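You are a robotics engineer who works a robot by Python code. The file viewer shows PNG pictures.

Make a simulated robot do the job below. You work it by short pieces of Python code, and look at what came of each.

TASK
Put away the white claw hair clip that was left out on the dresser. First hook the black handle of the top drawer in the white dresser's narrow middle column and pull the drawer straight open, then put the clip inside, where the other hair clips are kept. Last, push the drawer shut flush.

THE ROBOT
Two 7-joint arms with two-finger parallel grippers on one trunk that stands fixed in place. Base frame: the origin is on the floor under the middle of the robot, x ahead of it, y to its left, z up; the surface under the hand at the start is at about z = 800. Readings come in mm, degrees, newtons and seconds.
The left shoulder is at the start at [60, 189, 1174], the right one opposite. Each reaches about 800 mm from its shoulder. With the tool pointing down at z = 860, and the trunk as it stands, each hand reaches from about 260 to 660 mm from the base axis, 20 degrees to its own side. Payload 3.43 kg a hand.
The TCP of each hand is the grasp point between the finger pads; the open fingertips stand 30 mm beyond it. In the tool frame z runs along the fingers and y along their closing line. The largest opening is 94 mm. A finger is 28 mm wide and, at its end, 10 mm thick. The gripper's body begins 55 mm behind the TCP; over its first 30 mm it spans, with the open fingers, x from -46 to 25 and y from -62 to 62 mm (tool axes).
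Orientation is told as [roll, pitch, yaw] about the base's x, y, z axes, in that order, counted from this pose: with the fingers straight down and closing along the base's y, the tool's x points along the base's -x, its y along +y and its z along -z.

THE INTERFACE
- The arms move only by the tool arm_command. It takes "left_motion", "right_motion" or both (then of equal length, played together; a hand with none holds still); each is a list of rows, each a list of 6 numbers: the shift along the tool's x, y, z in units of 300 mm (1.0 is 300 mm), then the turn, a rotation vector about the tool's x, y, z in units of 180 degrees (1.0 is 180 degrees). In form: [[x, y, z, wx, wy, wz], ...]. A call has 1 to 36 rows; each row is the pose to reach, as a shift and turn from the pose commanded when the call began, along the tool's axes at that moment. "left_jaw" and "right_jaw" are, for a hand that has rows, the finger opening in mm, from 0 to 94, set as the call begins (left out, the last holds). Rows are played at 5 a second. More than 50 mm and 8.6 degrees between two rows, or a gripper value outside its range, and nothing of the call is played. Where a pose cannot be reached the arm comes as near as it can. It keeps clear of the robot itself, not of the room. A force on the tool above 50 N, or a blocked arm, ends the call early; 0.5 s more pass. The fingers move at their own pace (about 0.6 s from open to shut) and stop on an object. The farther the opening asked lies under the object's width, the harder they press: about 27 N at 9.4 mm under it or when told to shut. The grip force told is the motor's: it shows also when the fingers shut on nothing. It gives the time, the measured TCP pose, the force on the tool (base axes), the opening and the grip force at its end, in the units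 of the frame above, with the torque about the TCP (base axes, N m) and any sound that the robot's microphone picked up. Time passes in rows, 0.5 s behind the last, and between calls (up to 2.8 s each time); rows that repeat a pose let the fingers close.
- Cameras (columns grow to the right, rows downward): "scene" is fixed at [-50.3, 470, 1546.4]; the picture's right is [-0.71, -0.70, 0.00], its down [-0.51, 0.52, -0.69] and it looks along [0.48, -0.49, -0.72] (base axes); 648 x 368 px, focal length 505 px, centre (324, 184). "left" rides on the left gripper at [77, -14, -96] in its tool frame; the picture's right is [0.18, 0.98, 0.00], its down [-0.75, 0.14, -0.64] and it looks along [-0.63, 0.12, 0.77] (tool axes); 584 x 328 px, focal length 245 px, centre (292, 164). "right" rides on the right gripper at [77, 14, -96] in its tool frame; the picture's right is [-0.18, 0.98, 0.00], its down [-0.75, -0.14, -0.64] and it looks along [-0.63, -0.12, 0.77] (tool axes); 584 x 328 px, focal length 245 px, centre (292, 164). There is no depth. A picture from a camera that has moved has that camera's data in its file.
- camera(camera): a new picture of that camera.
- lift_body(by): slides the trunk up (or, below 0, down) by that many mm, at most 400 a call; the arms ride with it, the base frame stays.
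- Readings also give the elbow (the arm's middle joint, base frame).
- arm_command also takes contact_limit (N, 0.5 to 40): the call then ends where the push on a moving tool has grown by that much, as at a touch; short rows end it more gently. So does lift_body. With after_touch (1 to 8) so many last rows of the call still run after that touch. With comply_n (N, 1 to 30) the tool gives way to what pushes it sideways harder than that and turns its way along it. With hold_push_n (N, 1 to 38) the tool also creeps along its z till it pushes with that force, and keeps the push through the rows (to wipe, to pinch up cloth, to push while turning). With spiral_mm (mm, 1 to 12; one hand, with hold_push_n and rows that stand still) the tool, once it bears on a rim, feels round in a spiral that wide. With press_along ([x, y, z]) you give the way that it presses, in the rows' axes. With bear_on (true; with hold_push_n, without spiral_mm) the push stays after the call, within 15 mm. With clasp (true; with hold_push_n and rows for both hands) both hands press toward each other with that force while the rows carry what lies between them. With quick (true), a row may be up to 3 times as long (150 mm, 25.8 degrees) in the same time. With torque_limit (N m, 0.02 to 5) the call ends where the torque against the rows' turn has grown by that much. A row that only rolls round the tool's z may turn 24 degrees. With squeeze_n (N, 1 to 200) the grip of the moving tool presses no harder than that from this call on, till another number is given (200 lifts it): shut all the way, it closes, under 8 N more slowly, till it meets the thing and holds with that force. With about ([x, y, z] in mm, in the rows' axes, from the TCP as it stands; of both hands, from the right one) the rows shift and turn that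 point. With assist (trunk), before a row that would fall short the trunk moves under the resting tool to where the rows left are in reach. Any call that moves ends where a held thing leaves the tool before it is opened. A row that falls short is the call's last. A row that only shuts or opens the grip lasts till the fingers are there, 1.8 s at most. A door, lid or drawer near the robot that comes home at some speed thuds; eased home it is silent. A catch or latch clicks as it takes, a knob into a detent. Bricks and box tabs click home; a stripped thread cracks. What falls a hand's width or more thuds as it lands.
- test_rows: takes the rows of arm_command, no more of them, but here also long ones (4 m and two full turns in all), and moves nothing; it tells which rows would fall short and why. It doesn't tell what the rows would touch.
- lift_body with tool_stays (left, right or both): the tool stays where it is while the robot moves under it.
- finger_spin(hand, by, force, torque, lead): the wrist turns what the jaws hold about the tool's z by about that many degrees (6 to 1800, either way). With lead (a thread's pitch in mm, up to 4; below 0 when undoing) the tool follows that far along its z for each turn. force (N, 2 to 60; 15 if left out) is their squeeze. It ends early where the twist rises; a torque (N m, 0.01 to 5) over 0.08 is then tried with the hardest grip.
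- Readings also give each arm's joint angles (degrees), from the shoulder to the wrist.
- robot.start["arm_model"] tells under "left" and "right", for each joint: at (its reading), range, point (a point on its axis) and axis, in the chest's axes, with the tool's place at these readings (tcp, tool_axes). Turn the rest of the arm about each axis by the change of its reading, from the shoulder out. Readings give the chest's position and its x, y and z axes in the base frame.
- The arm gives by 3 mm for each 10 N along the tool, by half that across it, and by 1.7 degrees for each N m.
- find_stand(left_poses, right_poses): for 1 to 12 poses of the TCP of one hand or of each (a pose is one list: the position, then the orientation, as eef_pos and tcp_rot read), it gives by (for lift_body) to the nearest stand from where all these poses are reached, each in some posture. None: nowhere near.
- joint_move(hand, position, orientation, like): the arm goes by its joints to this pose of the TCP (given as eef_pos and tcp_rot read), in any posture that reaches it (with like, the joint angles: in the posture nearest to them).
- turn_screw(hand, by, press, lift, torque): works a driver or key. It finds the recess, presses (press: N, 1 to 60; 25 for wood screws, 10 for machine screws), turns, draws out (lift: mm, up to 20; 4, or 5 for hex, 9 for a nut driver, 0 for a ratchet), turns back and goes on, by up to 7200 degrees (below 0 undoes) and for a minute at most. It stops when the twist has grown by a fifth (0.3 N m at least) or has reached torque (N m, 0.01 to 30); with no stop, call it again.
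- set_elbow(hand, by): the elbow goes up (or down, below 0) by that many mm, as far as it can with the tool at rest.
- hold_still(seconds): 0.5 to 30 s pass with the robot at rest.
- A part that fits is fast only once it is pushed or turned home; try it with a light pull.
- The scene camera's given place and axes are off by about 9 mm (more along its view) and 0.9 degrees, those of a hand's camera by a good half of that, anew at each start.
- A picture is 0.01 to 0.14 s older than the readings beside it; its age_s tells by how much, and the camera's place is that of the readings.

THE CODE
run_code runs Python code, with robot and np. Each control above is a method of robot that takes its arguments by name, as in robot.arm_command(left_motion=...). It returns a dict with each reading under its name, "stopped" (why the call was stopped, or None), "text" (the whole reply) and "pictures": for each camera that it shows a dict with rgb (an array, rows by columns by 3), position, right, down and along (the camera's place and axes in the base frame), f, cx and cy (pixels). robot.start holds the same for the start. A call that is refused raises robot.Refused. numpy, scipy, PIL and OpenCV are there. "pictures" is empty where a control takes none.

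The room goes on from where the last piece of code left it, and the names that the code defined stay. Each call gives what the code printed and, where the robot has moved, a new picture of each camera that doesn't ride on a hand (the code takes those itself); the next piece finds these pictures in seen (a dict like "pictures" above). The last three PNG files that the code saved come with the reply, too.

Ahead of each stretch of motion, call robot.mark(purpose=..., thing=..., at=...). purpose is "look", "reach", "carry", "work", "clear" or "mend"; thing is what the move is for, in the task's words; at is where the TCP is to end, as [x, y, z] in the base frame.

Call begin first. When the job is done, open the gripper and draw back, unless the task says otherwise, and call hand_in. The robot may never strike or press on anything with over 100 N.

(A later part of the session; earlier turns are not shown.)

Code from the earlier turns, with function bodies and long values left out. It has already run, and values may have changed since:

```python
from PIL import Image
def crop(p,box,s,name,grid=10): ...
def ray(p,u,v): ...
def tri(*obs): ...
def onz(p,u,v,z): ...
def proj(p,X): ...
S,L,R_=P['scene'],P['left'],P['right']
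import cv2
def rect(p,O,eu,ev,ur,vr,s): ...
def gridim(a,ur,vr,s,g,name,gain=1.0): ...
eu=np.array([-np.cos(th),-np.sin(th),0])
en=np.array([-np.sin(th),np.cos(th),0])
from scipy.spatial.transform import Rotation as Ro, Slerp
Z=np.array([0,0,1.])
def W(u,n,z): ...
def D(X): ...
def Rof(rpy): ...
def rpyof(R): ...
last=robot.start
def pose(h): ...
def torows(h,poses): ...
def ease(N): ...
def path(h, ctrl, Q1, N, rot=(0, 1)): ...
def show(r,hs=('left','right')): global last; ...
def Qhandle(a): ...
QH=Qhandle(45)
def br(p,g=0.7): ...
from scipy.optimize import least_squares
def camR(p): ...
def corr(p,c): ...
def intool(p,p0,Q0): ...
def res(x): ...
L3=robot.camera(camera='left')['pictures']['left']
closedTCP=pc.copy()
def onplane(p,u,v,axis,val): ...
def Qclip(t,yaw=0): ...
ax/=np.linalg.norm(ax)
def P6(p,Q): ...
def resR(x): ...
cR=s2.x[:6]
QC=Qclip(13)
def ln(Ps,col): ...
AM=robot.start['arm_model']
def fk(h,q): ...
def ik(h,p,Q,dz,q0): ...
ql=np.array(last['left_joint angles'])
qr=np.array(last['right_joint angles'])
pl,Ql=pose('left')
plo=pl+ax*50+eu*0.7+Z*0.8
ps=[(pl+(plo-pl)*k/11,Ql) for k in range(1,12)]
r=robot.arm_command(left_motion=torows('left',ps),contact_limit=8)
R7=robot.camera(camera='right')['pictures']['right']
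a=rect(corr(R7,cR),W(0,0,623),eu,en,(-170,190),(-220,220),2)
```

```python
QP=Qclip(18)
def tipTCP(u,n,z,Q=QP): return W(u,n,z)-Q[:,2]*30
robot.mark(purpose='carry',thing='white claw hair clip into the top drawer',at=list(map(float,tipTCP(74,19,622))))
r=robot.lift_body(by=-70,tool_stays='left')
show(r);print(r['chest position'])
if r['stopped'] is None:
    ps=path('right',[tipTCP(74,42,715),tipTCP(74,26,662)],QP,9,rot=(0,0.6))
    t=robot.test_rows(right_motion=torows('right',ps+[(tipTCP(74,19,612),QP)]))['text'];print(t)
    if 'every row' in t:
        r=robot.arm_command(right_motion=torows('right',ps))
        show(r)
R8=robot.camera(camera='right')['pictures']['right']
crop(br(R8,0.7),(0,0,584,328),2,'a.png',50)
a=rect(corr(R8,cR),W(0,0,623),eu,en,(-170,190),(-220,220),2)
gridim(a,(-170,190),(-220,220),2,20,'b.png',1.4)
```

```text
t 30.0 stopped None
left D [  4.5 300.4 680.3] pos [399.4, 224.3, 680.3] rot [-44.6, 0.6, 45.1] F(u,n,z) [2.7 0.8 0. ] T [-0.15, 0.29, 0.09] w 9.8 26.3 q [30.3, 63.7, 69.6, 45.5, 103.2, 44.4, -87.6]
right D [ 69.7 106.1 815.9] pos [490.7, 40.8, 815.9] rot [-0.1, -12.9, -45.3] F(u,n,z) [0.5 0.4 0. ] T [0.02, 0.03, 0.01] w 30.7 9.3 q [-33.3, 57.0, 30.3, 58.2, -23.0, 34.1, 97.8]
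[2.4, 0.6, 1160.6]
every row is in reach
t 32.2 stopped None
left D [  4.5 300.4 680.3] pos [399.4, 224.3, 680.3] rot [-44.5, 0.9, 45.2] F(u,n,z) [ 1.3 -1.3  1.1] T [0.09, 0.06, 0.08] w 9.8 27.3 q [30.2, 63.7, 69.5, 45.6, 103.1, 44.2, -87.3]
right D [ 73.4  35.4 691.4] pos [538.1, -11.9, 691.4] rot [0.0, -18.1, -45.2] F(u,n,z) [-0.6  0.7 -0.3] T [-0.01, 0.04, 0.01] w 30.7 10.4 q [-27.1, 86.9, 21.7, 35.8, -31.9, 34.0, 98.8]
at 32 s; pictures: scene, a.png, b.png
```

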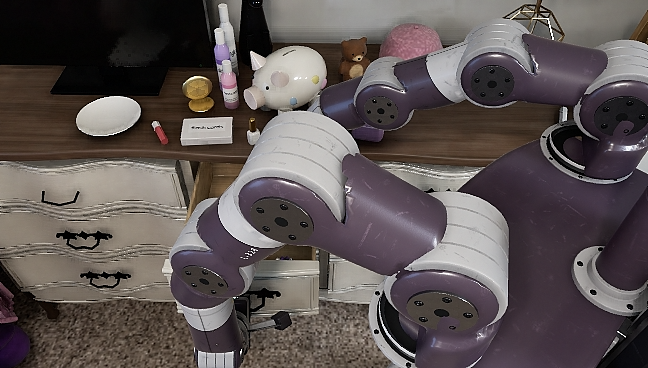

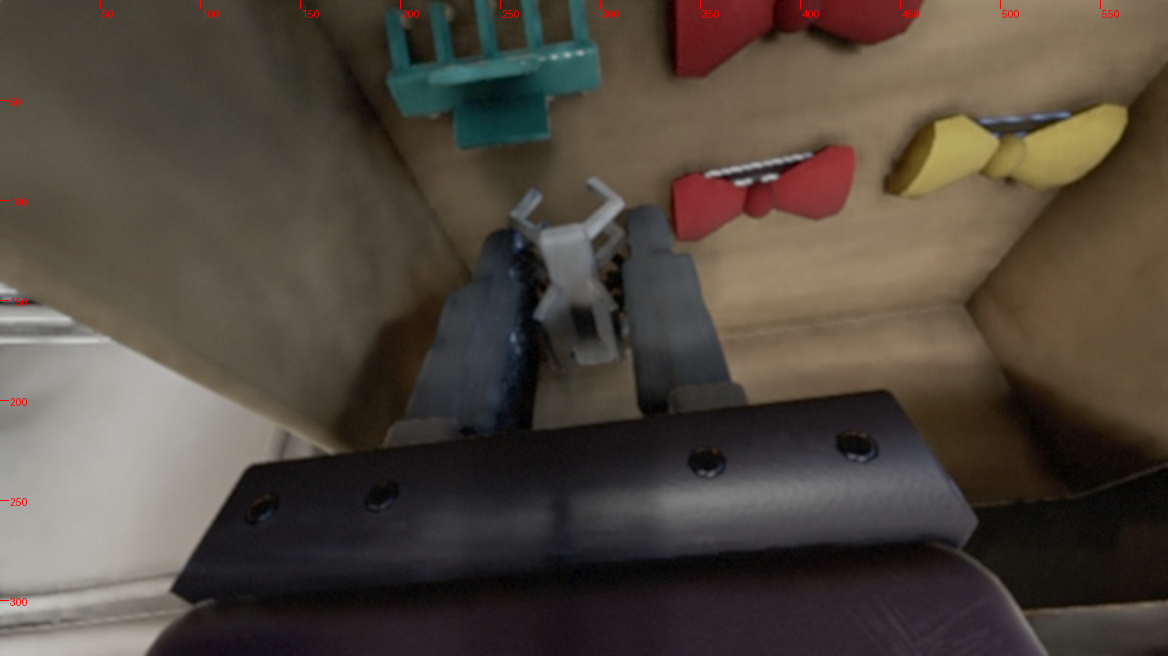

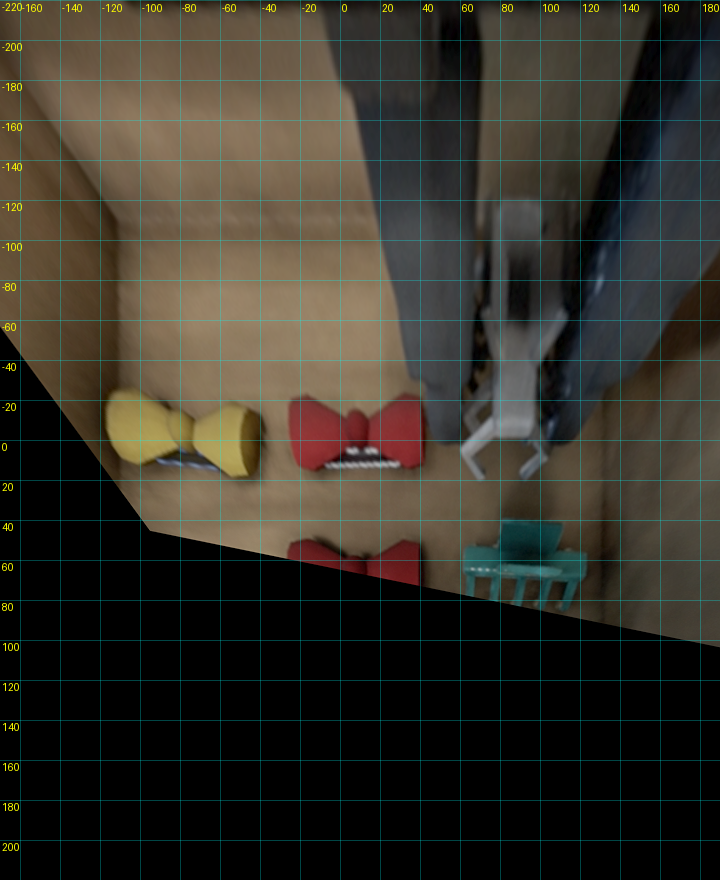

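```python
C7,C8=corr(R7,cR),corr(R8,cR)
for k,a,b in [('wingR',(264.5,56.7),(228.5,74.5)),('wingL',(286,53.5),(275,69)),('spL',(298.5,43),(299.5,45)),('redknot',(343.5,77.5),(380,100)),('yknot',(409,64.5),(504,78.5)),('corner',(420,121),(484,152)),('toothR',(252,25),(195,5))]:
    x,e=tri((C7,*a),(C8,*b));print(k,D(x),e)
print([onplane(C8,*q,2,725) for q in [(0,139),(170,226)]],[onplane(C8,*q,2,615) for q in [(180,50),(220,115)]])
print(last['text'])
```

```text
wingR [102.9  57.6 646.2] [0.5, 0.5]
wingL [ 77.1  56.  646.5] [0.2, 0.2]
spL [ 61.7  57.3 631. ] [0.8, 0.8]
redknot [  6.5 -10.  618.6] [0.0, 0.0]
yknot [-81.1  -6.  621.9] [0.1, 0.1]
corner [-125.8 -128.7  612.8] [0.8, 0.8]
toothR [108.7  88.5 632. ] [0.2, 0.2]
[array([128.2, 108.5, 725. ]), array([128. ,  46.1, 725. ])] [array([137.2,  59.9, 615. ]), array([137.1,   0.1, 615. ])]
t: 32.2
left_eef_pos: [399.4, 224.3, 680.3]
left_tcp_rot: [-44.5, 0.9, 45.2]
left_ft_force: [0.0, -1.8, 1.1]
left_wrist_torque: [0.09, 0.06, 0.08]
left_width: 9.8
left_finger_force: 27.3
left_joint angles: [30.2, 63.7, 69.5, 45.6, 103.1, 44.2, -87.3]
left_elbow: [261.9, 306.1, 1098.3]
right_eef_pos: [538.1, -11.9, 691.4]
right_tcp_rot: [0.0, -18.1, -45.2]
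right_ft_force: [-0.1, 0.9, -0.3]
right_wrist_torque: [-0.01, 0.04, 0.01]
right_width: 30.7
right_finger_force: 10.4
right_joint angles: [-27.1, 86.9, 21.7, 35.8, -31.9, 34.0, 98.8]
right_elbow: [326.9, -53.0, 1090.4]
right joints allow a turn about the tool's z of: [80.0, -270.0]
trunk travel left (down, up): [-733.0, 257.0]
chest position: [2.4, 0.4, 1160.7]
chest axes: [[1.0, 0.0001, -0.0019], [-0.0001, 1.0, -0.0011], [0.0019, 0.0011, 1.0]]
at 32 s; pictures: none, as the robot has not moved
```

```python
p0,Q0=pose('right')
p1=tipTCP(75,18,615)
ss=[0.1,0.2,0.3,0.4,0.5,0.6,0.69,0.76,0.81,0.85,0.88,0.91,0.94,0.97,1]
r=robot.arm_command(right_motion=torows('right',[(p0+(p1-p0)*k,QP) for k in ss]),contact_limit=2.5)
show(r,['right'])
R9=robot.camera(camera='right')['pictures']['right']
crop(br(R9,0.7),(0,0,584,328),2,'a.png',50)
```

```text
t 35.7 stopped stopped in row 15 (right hand): the force on the tool changed by as much as was asked; the commanded pose now lies on the row's line, as far along as the tool got
right D [ 74.4  27.2 646.1] pos [543.2, -18.4, 646.1] rot [-0.1, -18.1, -44.7] F(u,n,z) [-1.1  0.2  0.5] T [-0.03, 0.06, 0.01] w 30.7 9.4 q [-26.2, 103.9, 10.5, 25.3, -28.7, 37.7, 93.4]
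at 36 s; pictures: scene, a.png
```

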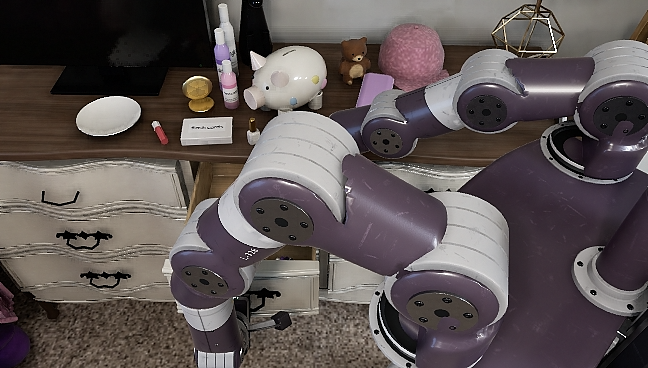

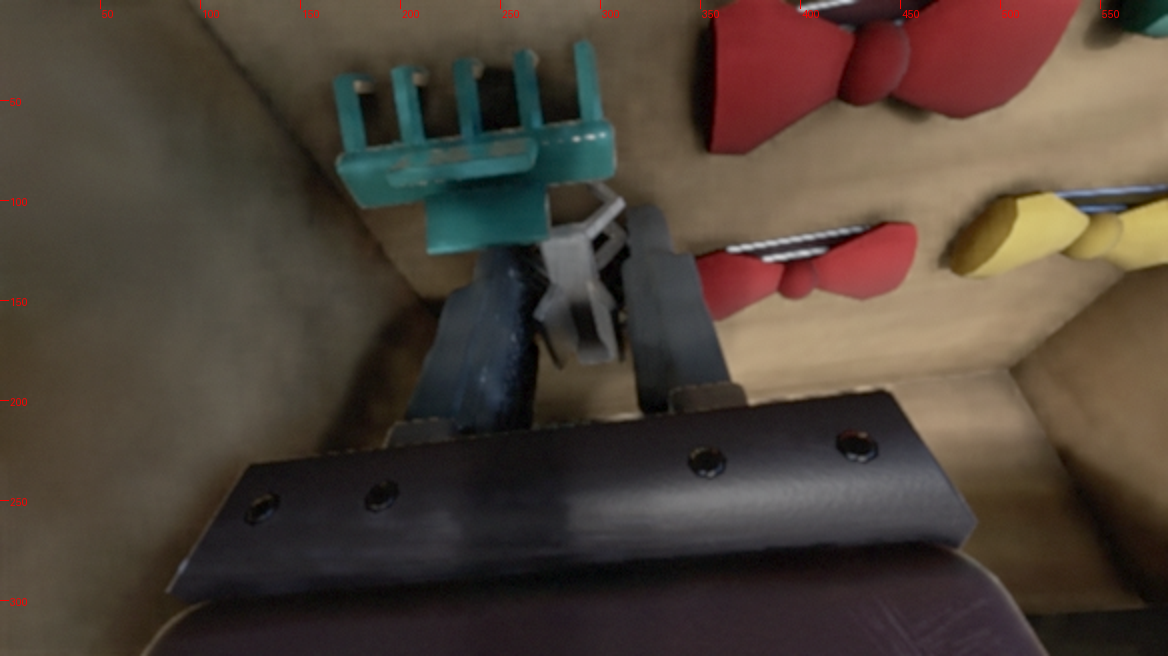

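```python
p0,Q0=pose('right')
up=W(100,100,850)
robot.mark(purpose='clear',thing='white claw hair clip',at=list(map(float,up)))
r=robot.arm_command(right_motion=[[0]*6],right_jaw=42)
show(r,['right'])
R10=robot.camera(camera='right')['pictures']['right']
crop(br(R10,0.6),(160,10,420,230),4,'b.png',20)
if r['right_width']>39:
    ps=path('right',[p0-QP[:,2]*80,p0-QP[:,2]*160,up],QP,11)
    r=robot.arm_command(right_motion=torows('right',ps))
    show(r)
    R11=robot.camera(camera='right')['pictures']['right']
    crop(br(R11,0.7),(0,0,584,328),2,'a.png',50)
```

```text
t 36.9 stopped None
right D [ 75.3  28.4 645.8] pos [541.7, -18.2, 645.8] rot [-0.2, -18.1, -44.7] F(u,n,z) [-0.5 -0.5  0.2] T [-0.02, 0.03, 0.0] w 41.6 0.1 q [-26.2, 103.7, 10.8, 25.5, -28.8, 37.6, 93.5]
t 39.5 stopped None
left D [  4.5 300.1 680.3] pos [399.6, 224.0, 680.3] rot [-44.6, 0.8, 45.2] F(u,n,z) [ 0.6 -1.3 -0.4] T [0.01, 0.02, 0.09] w 9.8 27.4 q [30.2, 63.8, 69.4, 45.6, 103.0, 44.3, -87.2]
right D [100.7  97.9 849.9] pos [474.6, 13.0, 849.9] rot [0.2, -17.7, -45.0] F(u,n,z) [-0.4  0.6 -0.1] T [0.0, 0.02, -0.01] w 41.6 0.1 q [-33.5, 43.4, 40.4, 64.9, -34.1, 32.1, 107.9]
at 39 s; pictures: scene, b.png, a.png
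```

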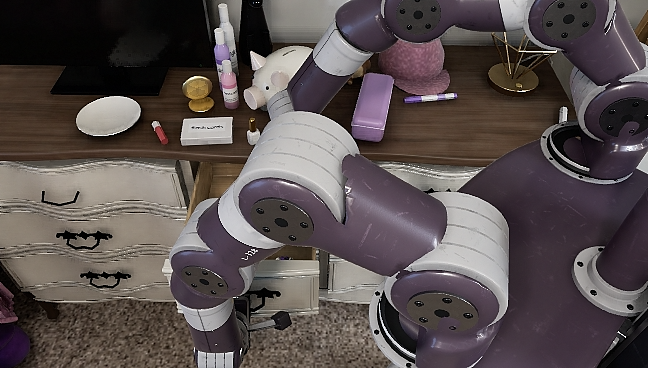

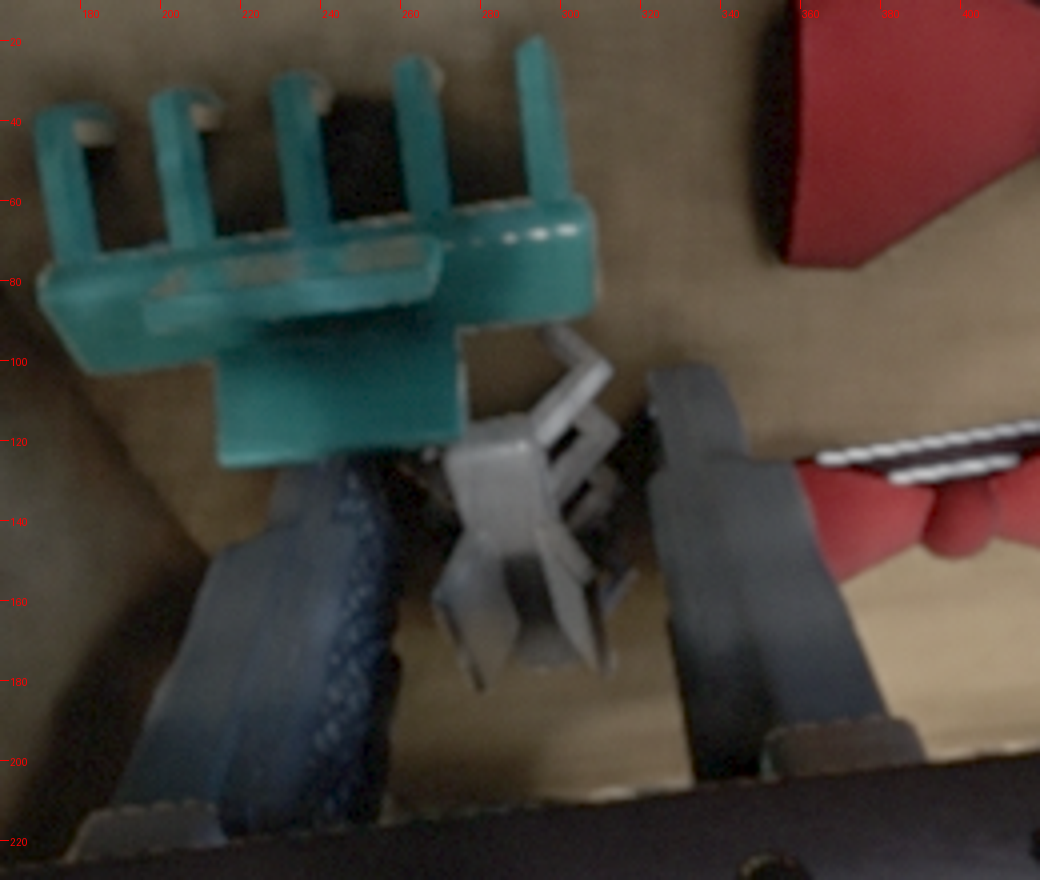

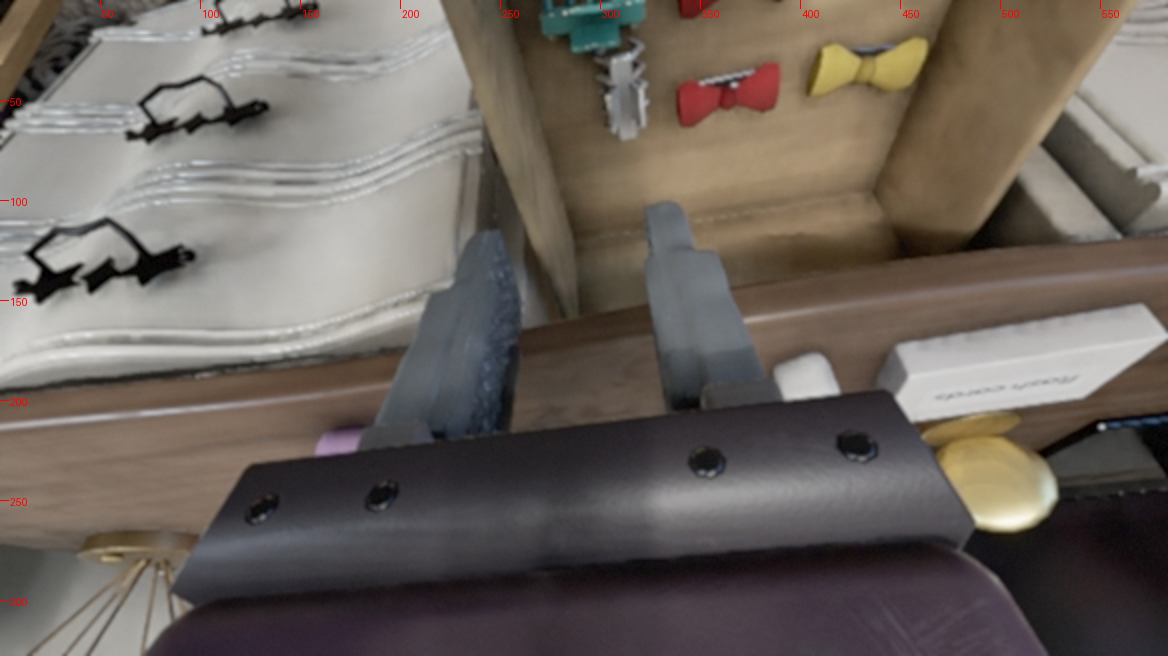

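```python
pl,Ql=pose('left')
near=W(4.4,34,680.4)
lp=path('left',[near],Ql,24)
rp=path('right',[W(200,50,920),W(340,20,945)],Qclip(10),12);rp+= [rp[-1]]*12
t=robot.test_rows(left_motion=torows('left',lp+[(W(4.2,14,680.4),Ql)]),right_motion=torows('right',rp+[rp[-1]]))['text'];print(t)
if 'every row' in t:
    robot.mark(purpose='work',thing='top drawer of the middle column, push it shut',at=list(map(float,closedTCP)))
    r=robot.arm_command(left_motion=torows('left',lp),right_motion=torows('right',rp),right_jaw=94)
    show(r)
    if r['stopped'] is None:
        pl,Ql=pose('left');e=pl-en*(D(pl)[1]-13)
        r=robot.arm_command(left_motion=torows('left',[(pl+(e-pl)*k/10,Ql) for k in range(1,11)]),contact_limit=9)
        show(r,['left']);print(r['text'])
L6=robot.camera(camera='left')['pictures']['left']
Image.fromarray(np.vstack([br(L3,0.6)['rgb'],br(L6,0.6)['rgb']])).resize((1168,1312),Image.BICUBIC).save('a.png')
R12=robot.camera(camera='right')['pictures']['right']
crop(br(R12,0.7),(0,0,584,328),2,'b.png',50)
```

```text
every row is in reach
t 45.2 stopped None
left D [  3.7  36.3 680.4] pos [586.7, 38.0, 680.4] rot [-44.6, 0.9, 45.1] F(u,n,z) [1.1 4.5 4.9] T [0.05, 0.04, 0.09] w 9.8 27.5 q [-6.5, 88.1, 34.2, 30.5, 109.6, 28.1, -50.9]
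right D [340.8  22.5 945.4] pos [358.1, -210.1, 945.4] rot [-0.1, -10.2, -45.0] F(u,n,z) [ 0.4  0.2 -0.1] T [-0.02, 0.02, 0.01] w 94.1 0.0 q [-1.0, 3.8, 46.6, 111.6, -34.5, 13.2, 79.4]
t 47.6 stopped stopped in row 9 (left hand): the force on the tool changed by as much as was asked; the commanded pose now lies on the row's line, as far along as the tool got
left D [  4.3  21.6 680.4] pos [596.7, 27.2, 680.4] rot [-44.1, 0.9, 45.2] F(u,n,z) [-0.2  3.6  3.6] T [0.14, -0.04, 0.05] w 9.8 27.3 q [-7.8, 91.3, 29.1, 30.4, 106.9, 26.5, -46.6]
heard thud
t: 47.6
left_eef_pos: [596.7, 27.2, 680.4]
left_tcp_rot: [-44.1, 0.9, 45.2]
left_ft_force: [-2.4, 2.7, 3.6]
left_wrist_torque: [0.14, -0.04, 0.05]
left_width: 9.8
left_finger_force: 27.3
left_joint angles: [-7.8, 91.3, 29.1, 30.4, 106.9, 26.5, -46.6]
left_elbow: [334.6, 154.4, 1048.3]
right_eef_pos: [358.2, -210.0, 945.6]
right_tcp_rot: [-0.1, -10.3, -45.0]
right_ft_force: [0.2, -0.3, 0.4]
right_wrist_torque: [-0.02, -0.01, 0.01]
right_width: 94.1
right_finger_force: 0.1
right_joint angles: [-1.0, 3.8, 46.5, 111.6, -34.5, 13.2, 79.4]
right_elbow: [213.0, -186.5, 1396.3]
left joints allow a turn about the tool's z of: [150.0, -230.0]
trunk travel left (down, up): [-734.0, 256.0]
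chest position: [1.6, 0.4, 1161.4]
chest axes: [[1.0, -0.0002, -0.0011], [0.0002, 1.0, -0.0004], [0.0011, 0.0004, 1.0]]
heard: thud
stopped in row 9 (left hand): the force on the tool changed by as much as was asked; the commanded pose now lies on the row's line, as far along as the tool got
at 48 s; pictures: scene, a.png, b.png
```

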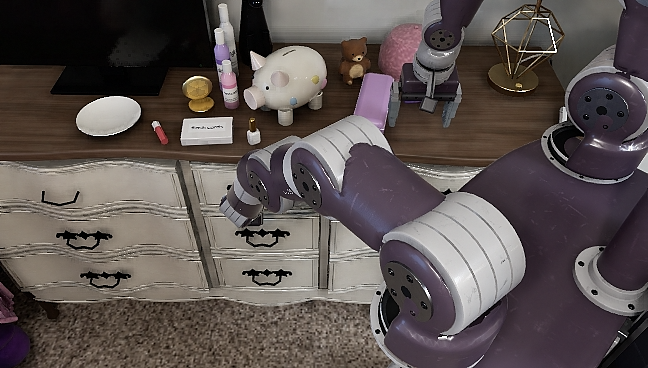

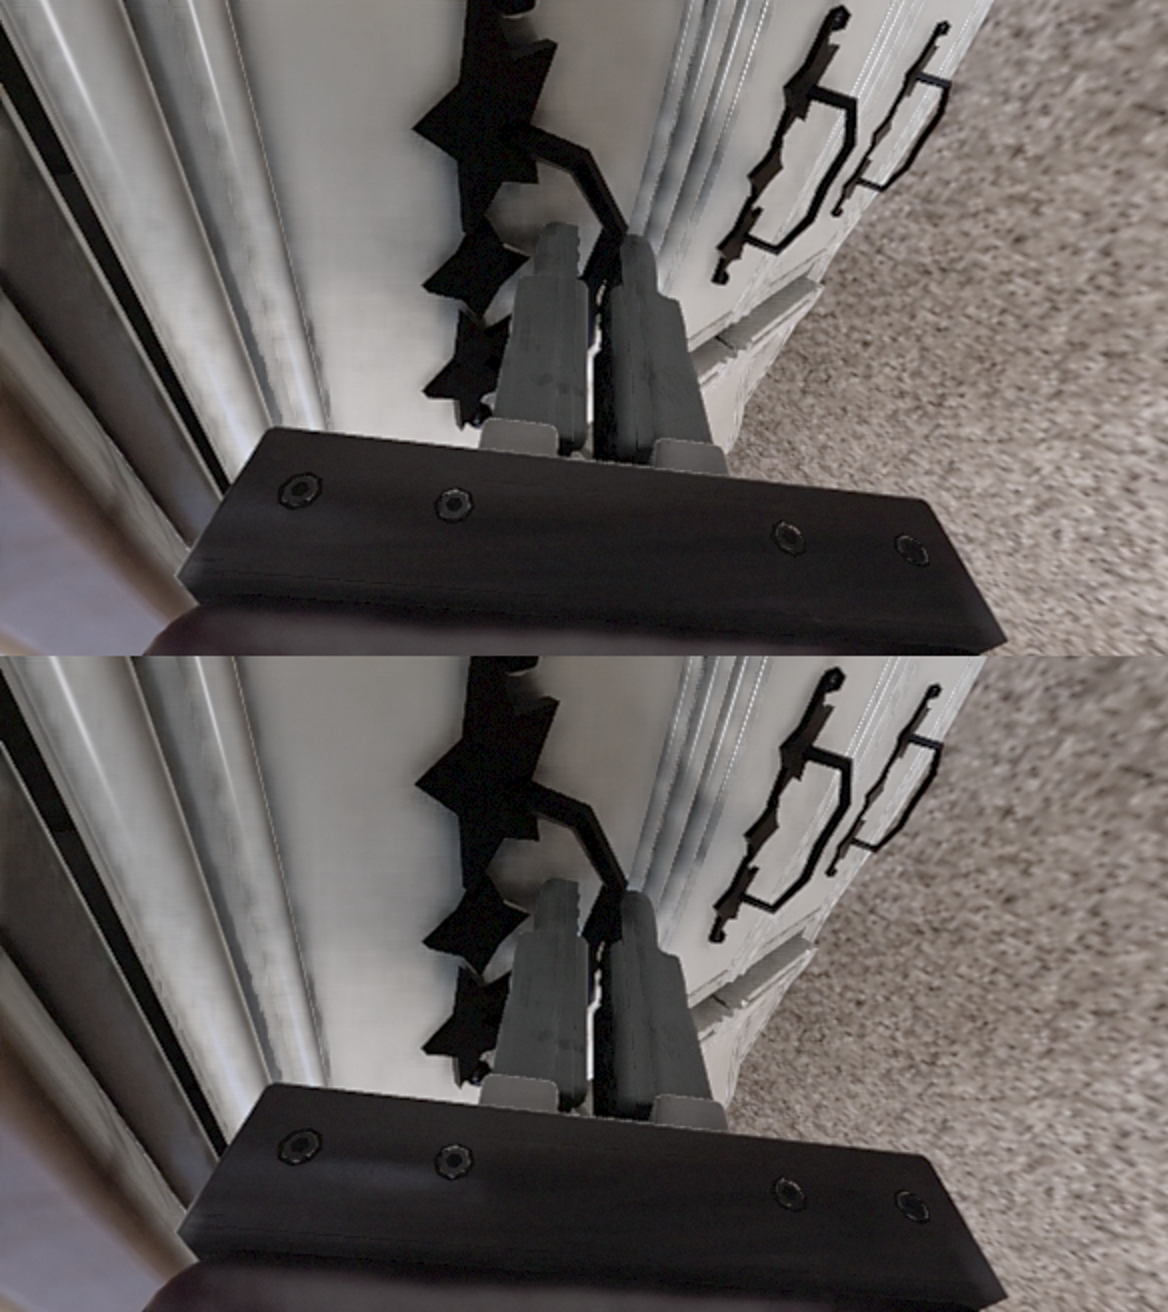

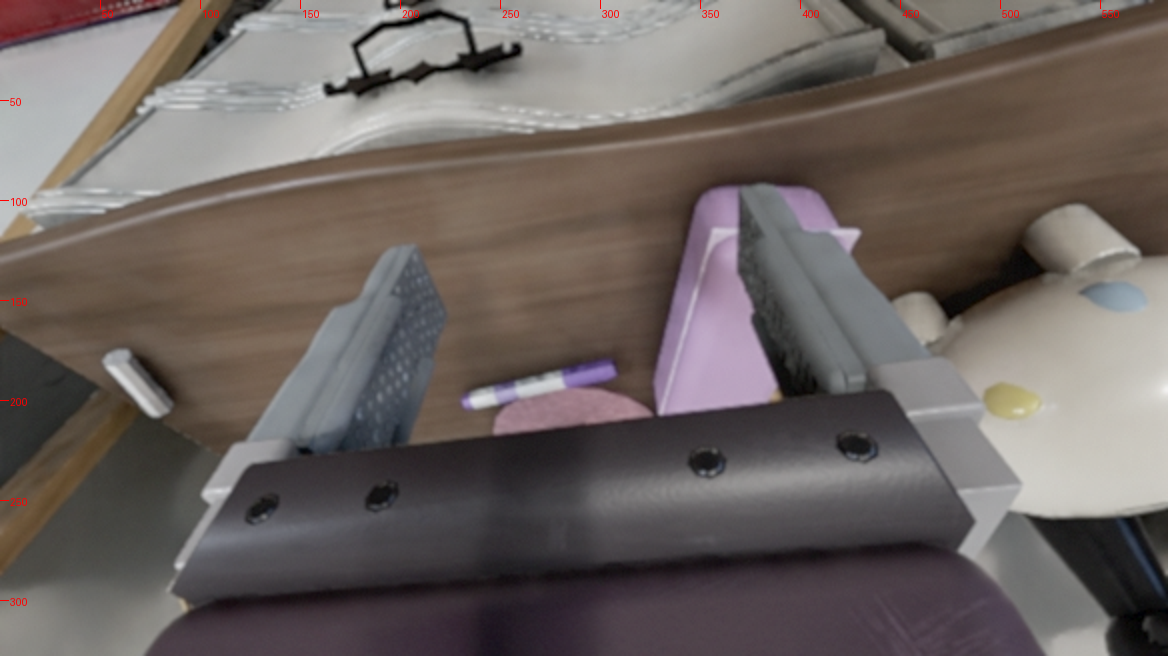

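```python
back=W(-70,270,1030)
robot.mark(purpose='clear',thing='black handle of the top drawer',at=list(map(float,back)))
r=robot.arm_command(left_motion=[[0]*6],left_jaw=18)
show(r,['left'])
pl,Ql=pose('left')
ps=path('left',[pl-QH[:,2]*90,pl-QH[:,2]*230,back],Qhandle(10),16,rot=(0.2,1))
t=robot.test_rows(left_motion=torows('left',ps))['text'];print(t)
print([np.round(np.array(x[:3])*300,1).tolist() for x in torows('left',ps)[:4]])
if 'every row' in t and r['left_width']>15:
    r=robot.arm_command(left_motion=torows('left',ps))
    show(r)
L7=robot.camera(camera='left')['pictures']['left']
S2=robot.camera(camera='scene')['pictures']['scene']
crop(br(L7,0.7),(0,0,584,328),2,'a.png',50)
Image.fromarray(np.vstack([S['rgb'],S2['rgb']])).resize((1296,1472),Image.BICUBIC).save('b.png')
crop(S2,(180,110,350,220),7,'c.png')
```

```text
t 49.3 stopped None
left D [  4.7  21.2 680.3] pos [596.7, 26.7, 680.3] rot [-44.1, 1.0, 45.2] F(u,n,z) [ 0.8 -0.8  0. ] T [-0.03, -0.01, 0.01] w 17.8 0.1 q [-7.8, 91.0, 29.4, 30.4, 107.0, 26.5, -46.7]
every row is in reach
[[0.1, 0.1, -8.0], [0.2, 0.3, -20.1], [0.2, 0.4, -36.3], [0.1, 0.4, -56.4]]
t 53.5 stopped None
left D [ -68.2  272.3 1029.3] pos [470.7, 255.8, 1029.3] rot [-10.4, -0.1, 45.2] F(u,n,z) [0.8 0.7 0.7] T [-0.01, -0.02, 0.0] w 17.8 0.0 q [13.6, 28.8, 4.6, 105.9, 15.1, 36.0, 19.7]
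right D [340.5  22.4 945.4] pos [358.4, -209.9, 945.4] rot [0.0, -10.2, -45.0] F(u,n,z) [ 0.5 -0.4  0. ] T [-0.03, 0.0, 0.0] w 94.1 0.1 q [-1.0, 3.7, 46.6, 111.6, -34.5, 13.2, 79.4]
at 54 s; pictures: scene, a.png, b.png, c.png
```

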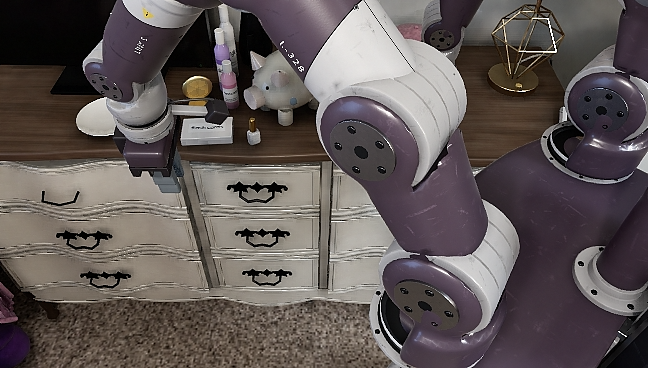

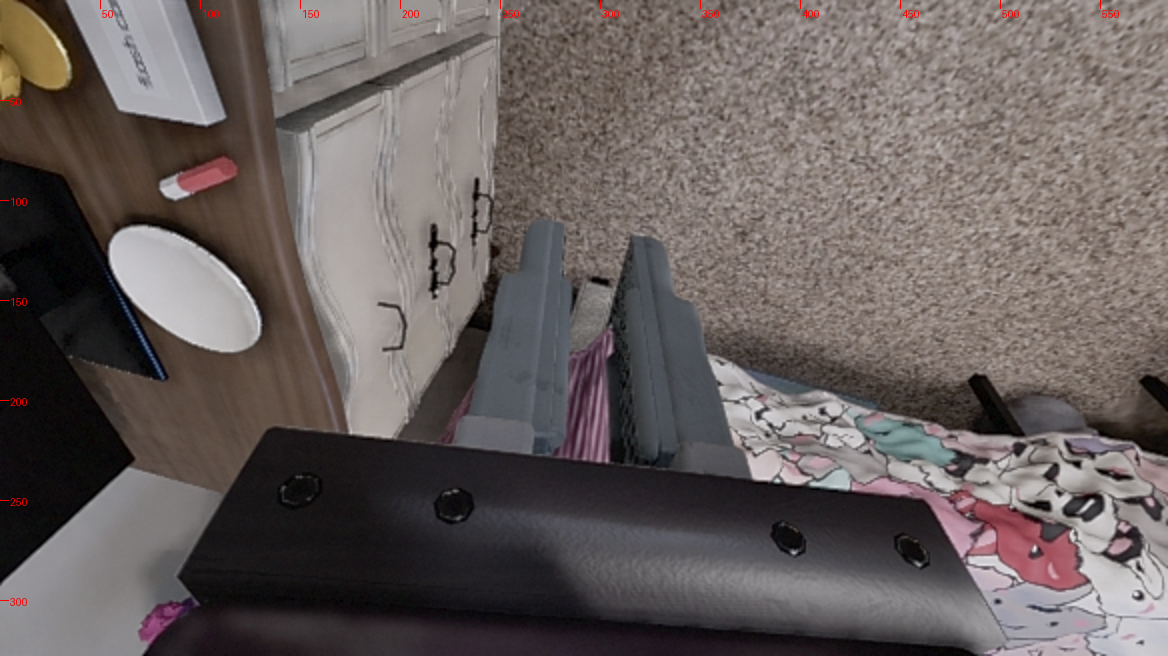

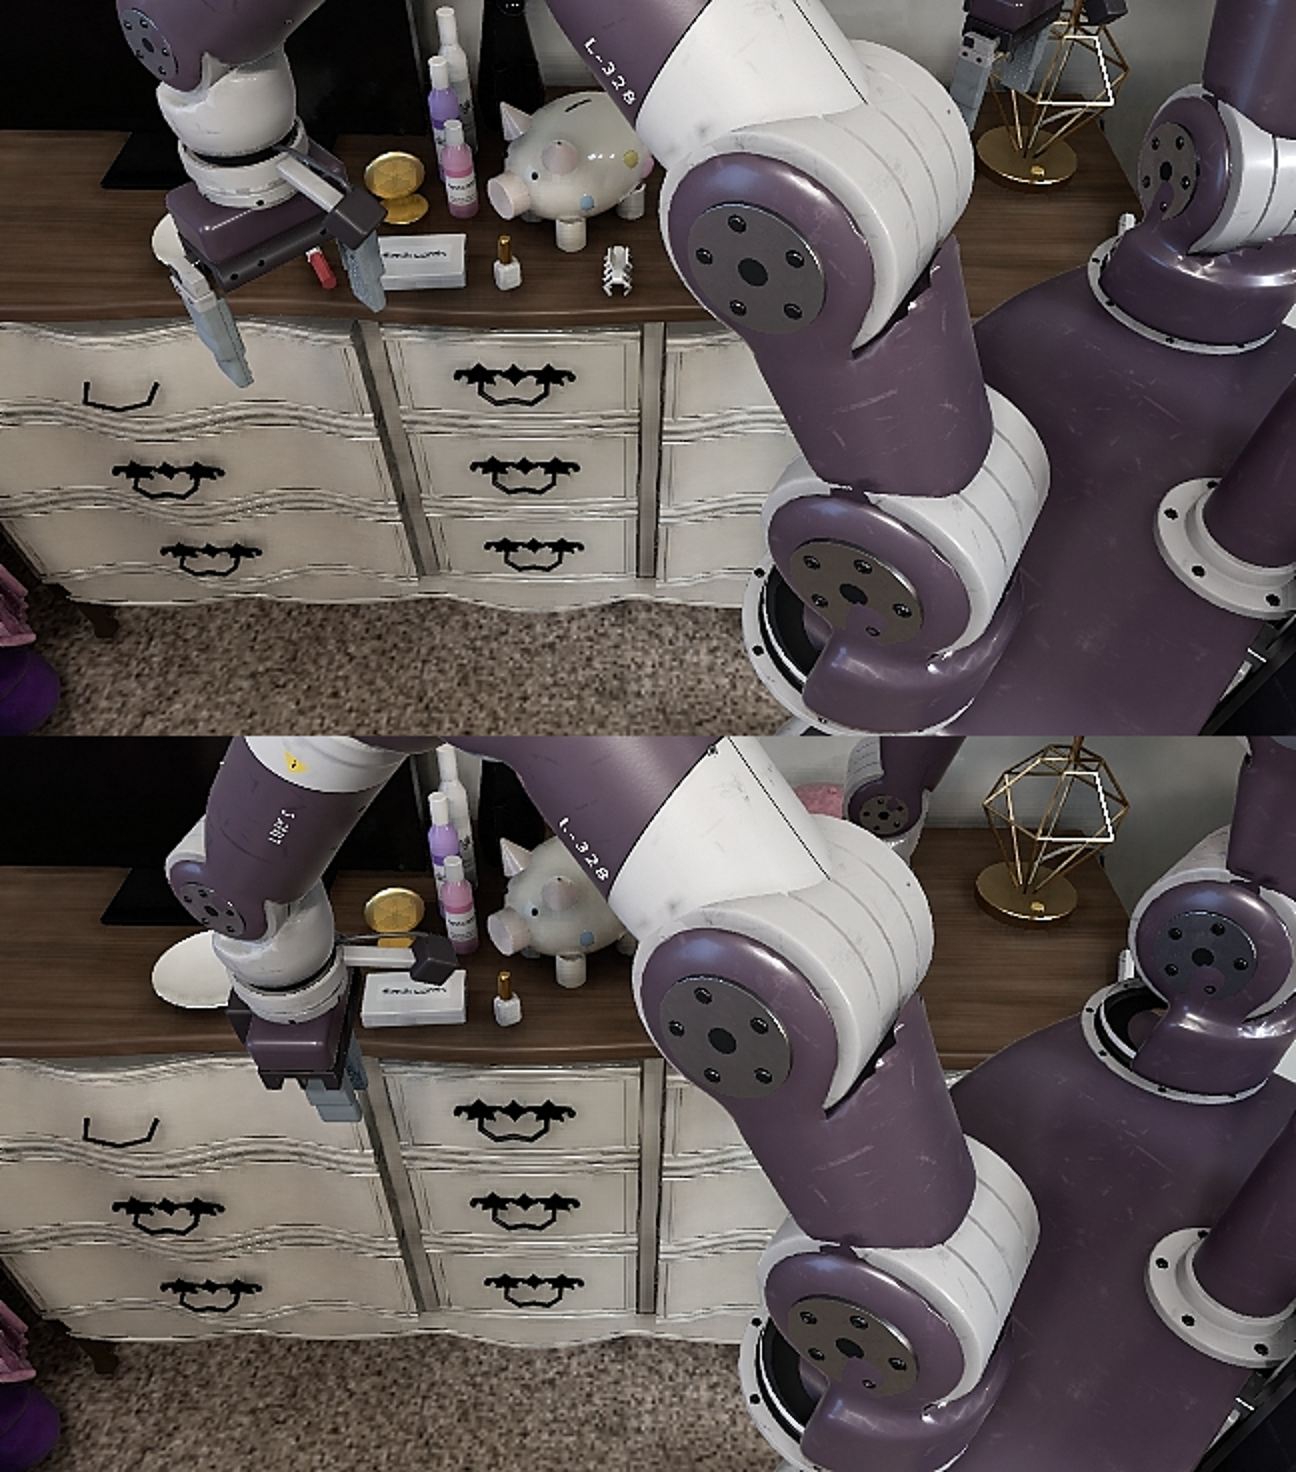

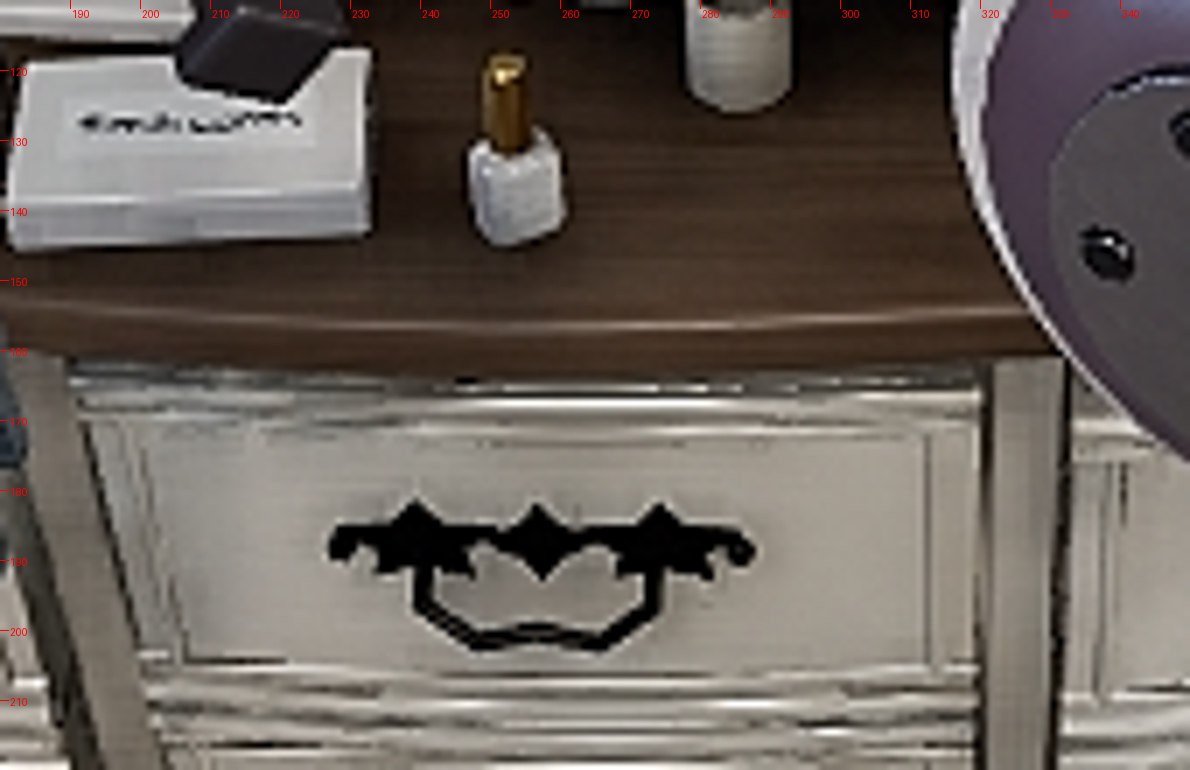

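```python
g=lambda p:cv2.cvtColor(p['rgb'][174:208,220:294],cv2.COLOR_RGB2GRAY).astype('f4')
print(cv2.phaseCorrelate(g(S),g(S2)))
Wm=np.eye(2,3,dtype='f4');print(cv2.findTransformECC(g(S),g(S2),Wm,cv2.MOTION_TRANSLATION)[1][:,2].tolist())
r=robot.arm_command(left_motion=[[0]*6],left_jaw=94);show(r)
```

```text
((0.4435692747926865, 0.01522604990369203), 0.9864075233318188)
[0.04121871292591095, -0.05620155483484268]
t 54.3 stopped None
left D [ -67.9  272.2 1029.5] pos [470.5, 255.5, 1029.5] rot [-10.3, 0.1, 45.1] F(u,n,z) [-0.6 -0.6  0.5] T [0.01, -0.03, -0.01] w 94.1 0.0 q [13.5, 28.8, 4.6, 105.8, 15.0, 36.2, 19.8]
right D [340.5  22.4 945.4] pos [358.4, -209.9, 945.4] rot [0.0, -10.2, -45.0] F(u,n,z) [-0.5 -0.4 -0.1] T [0.01, 0.01, -0.01] w 94.1 0.0 q [-1.0, 3.7, 46.6, 111.6, -34.5, 13.2, 79.4]
at 54 s; pictures: scene
```

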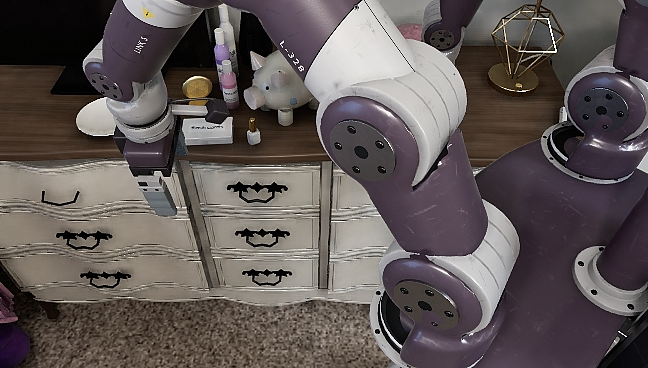

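Request:
hand_in()

```text
Handed in.
```

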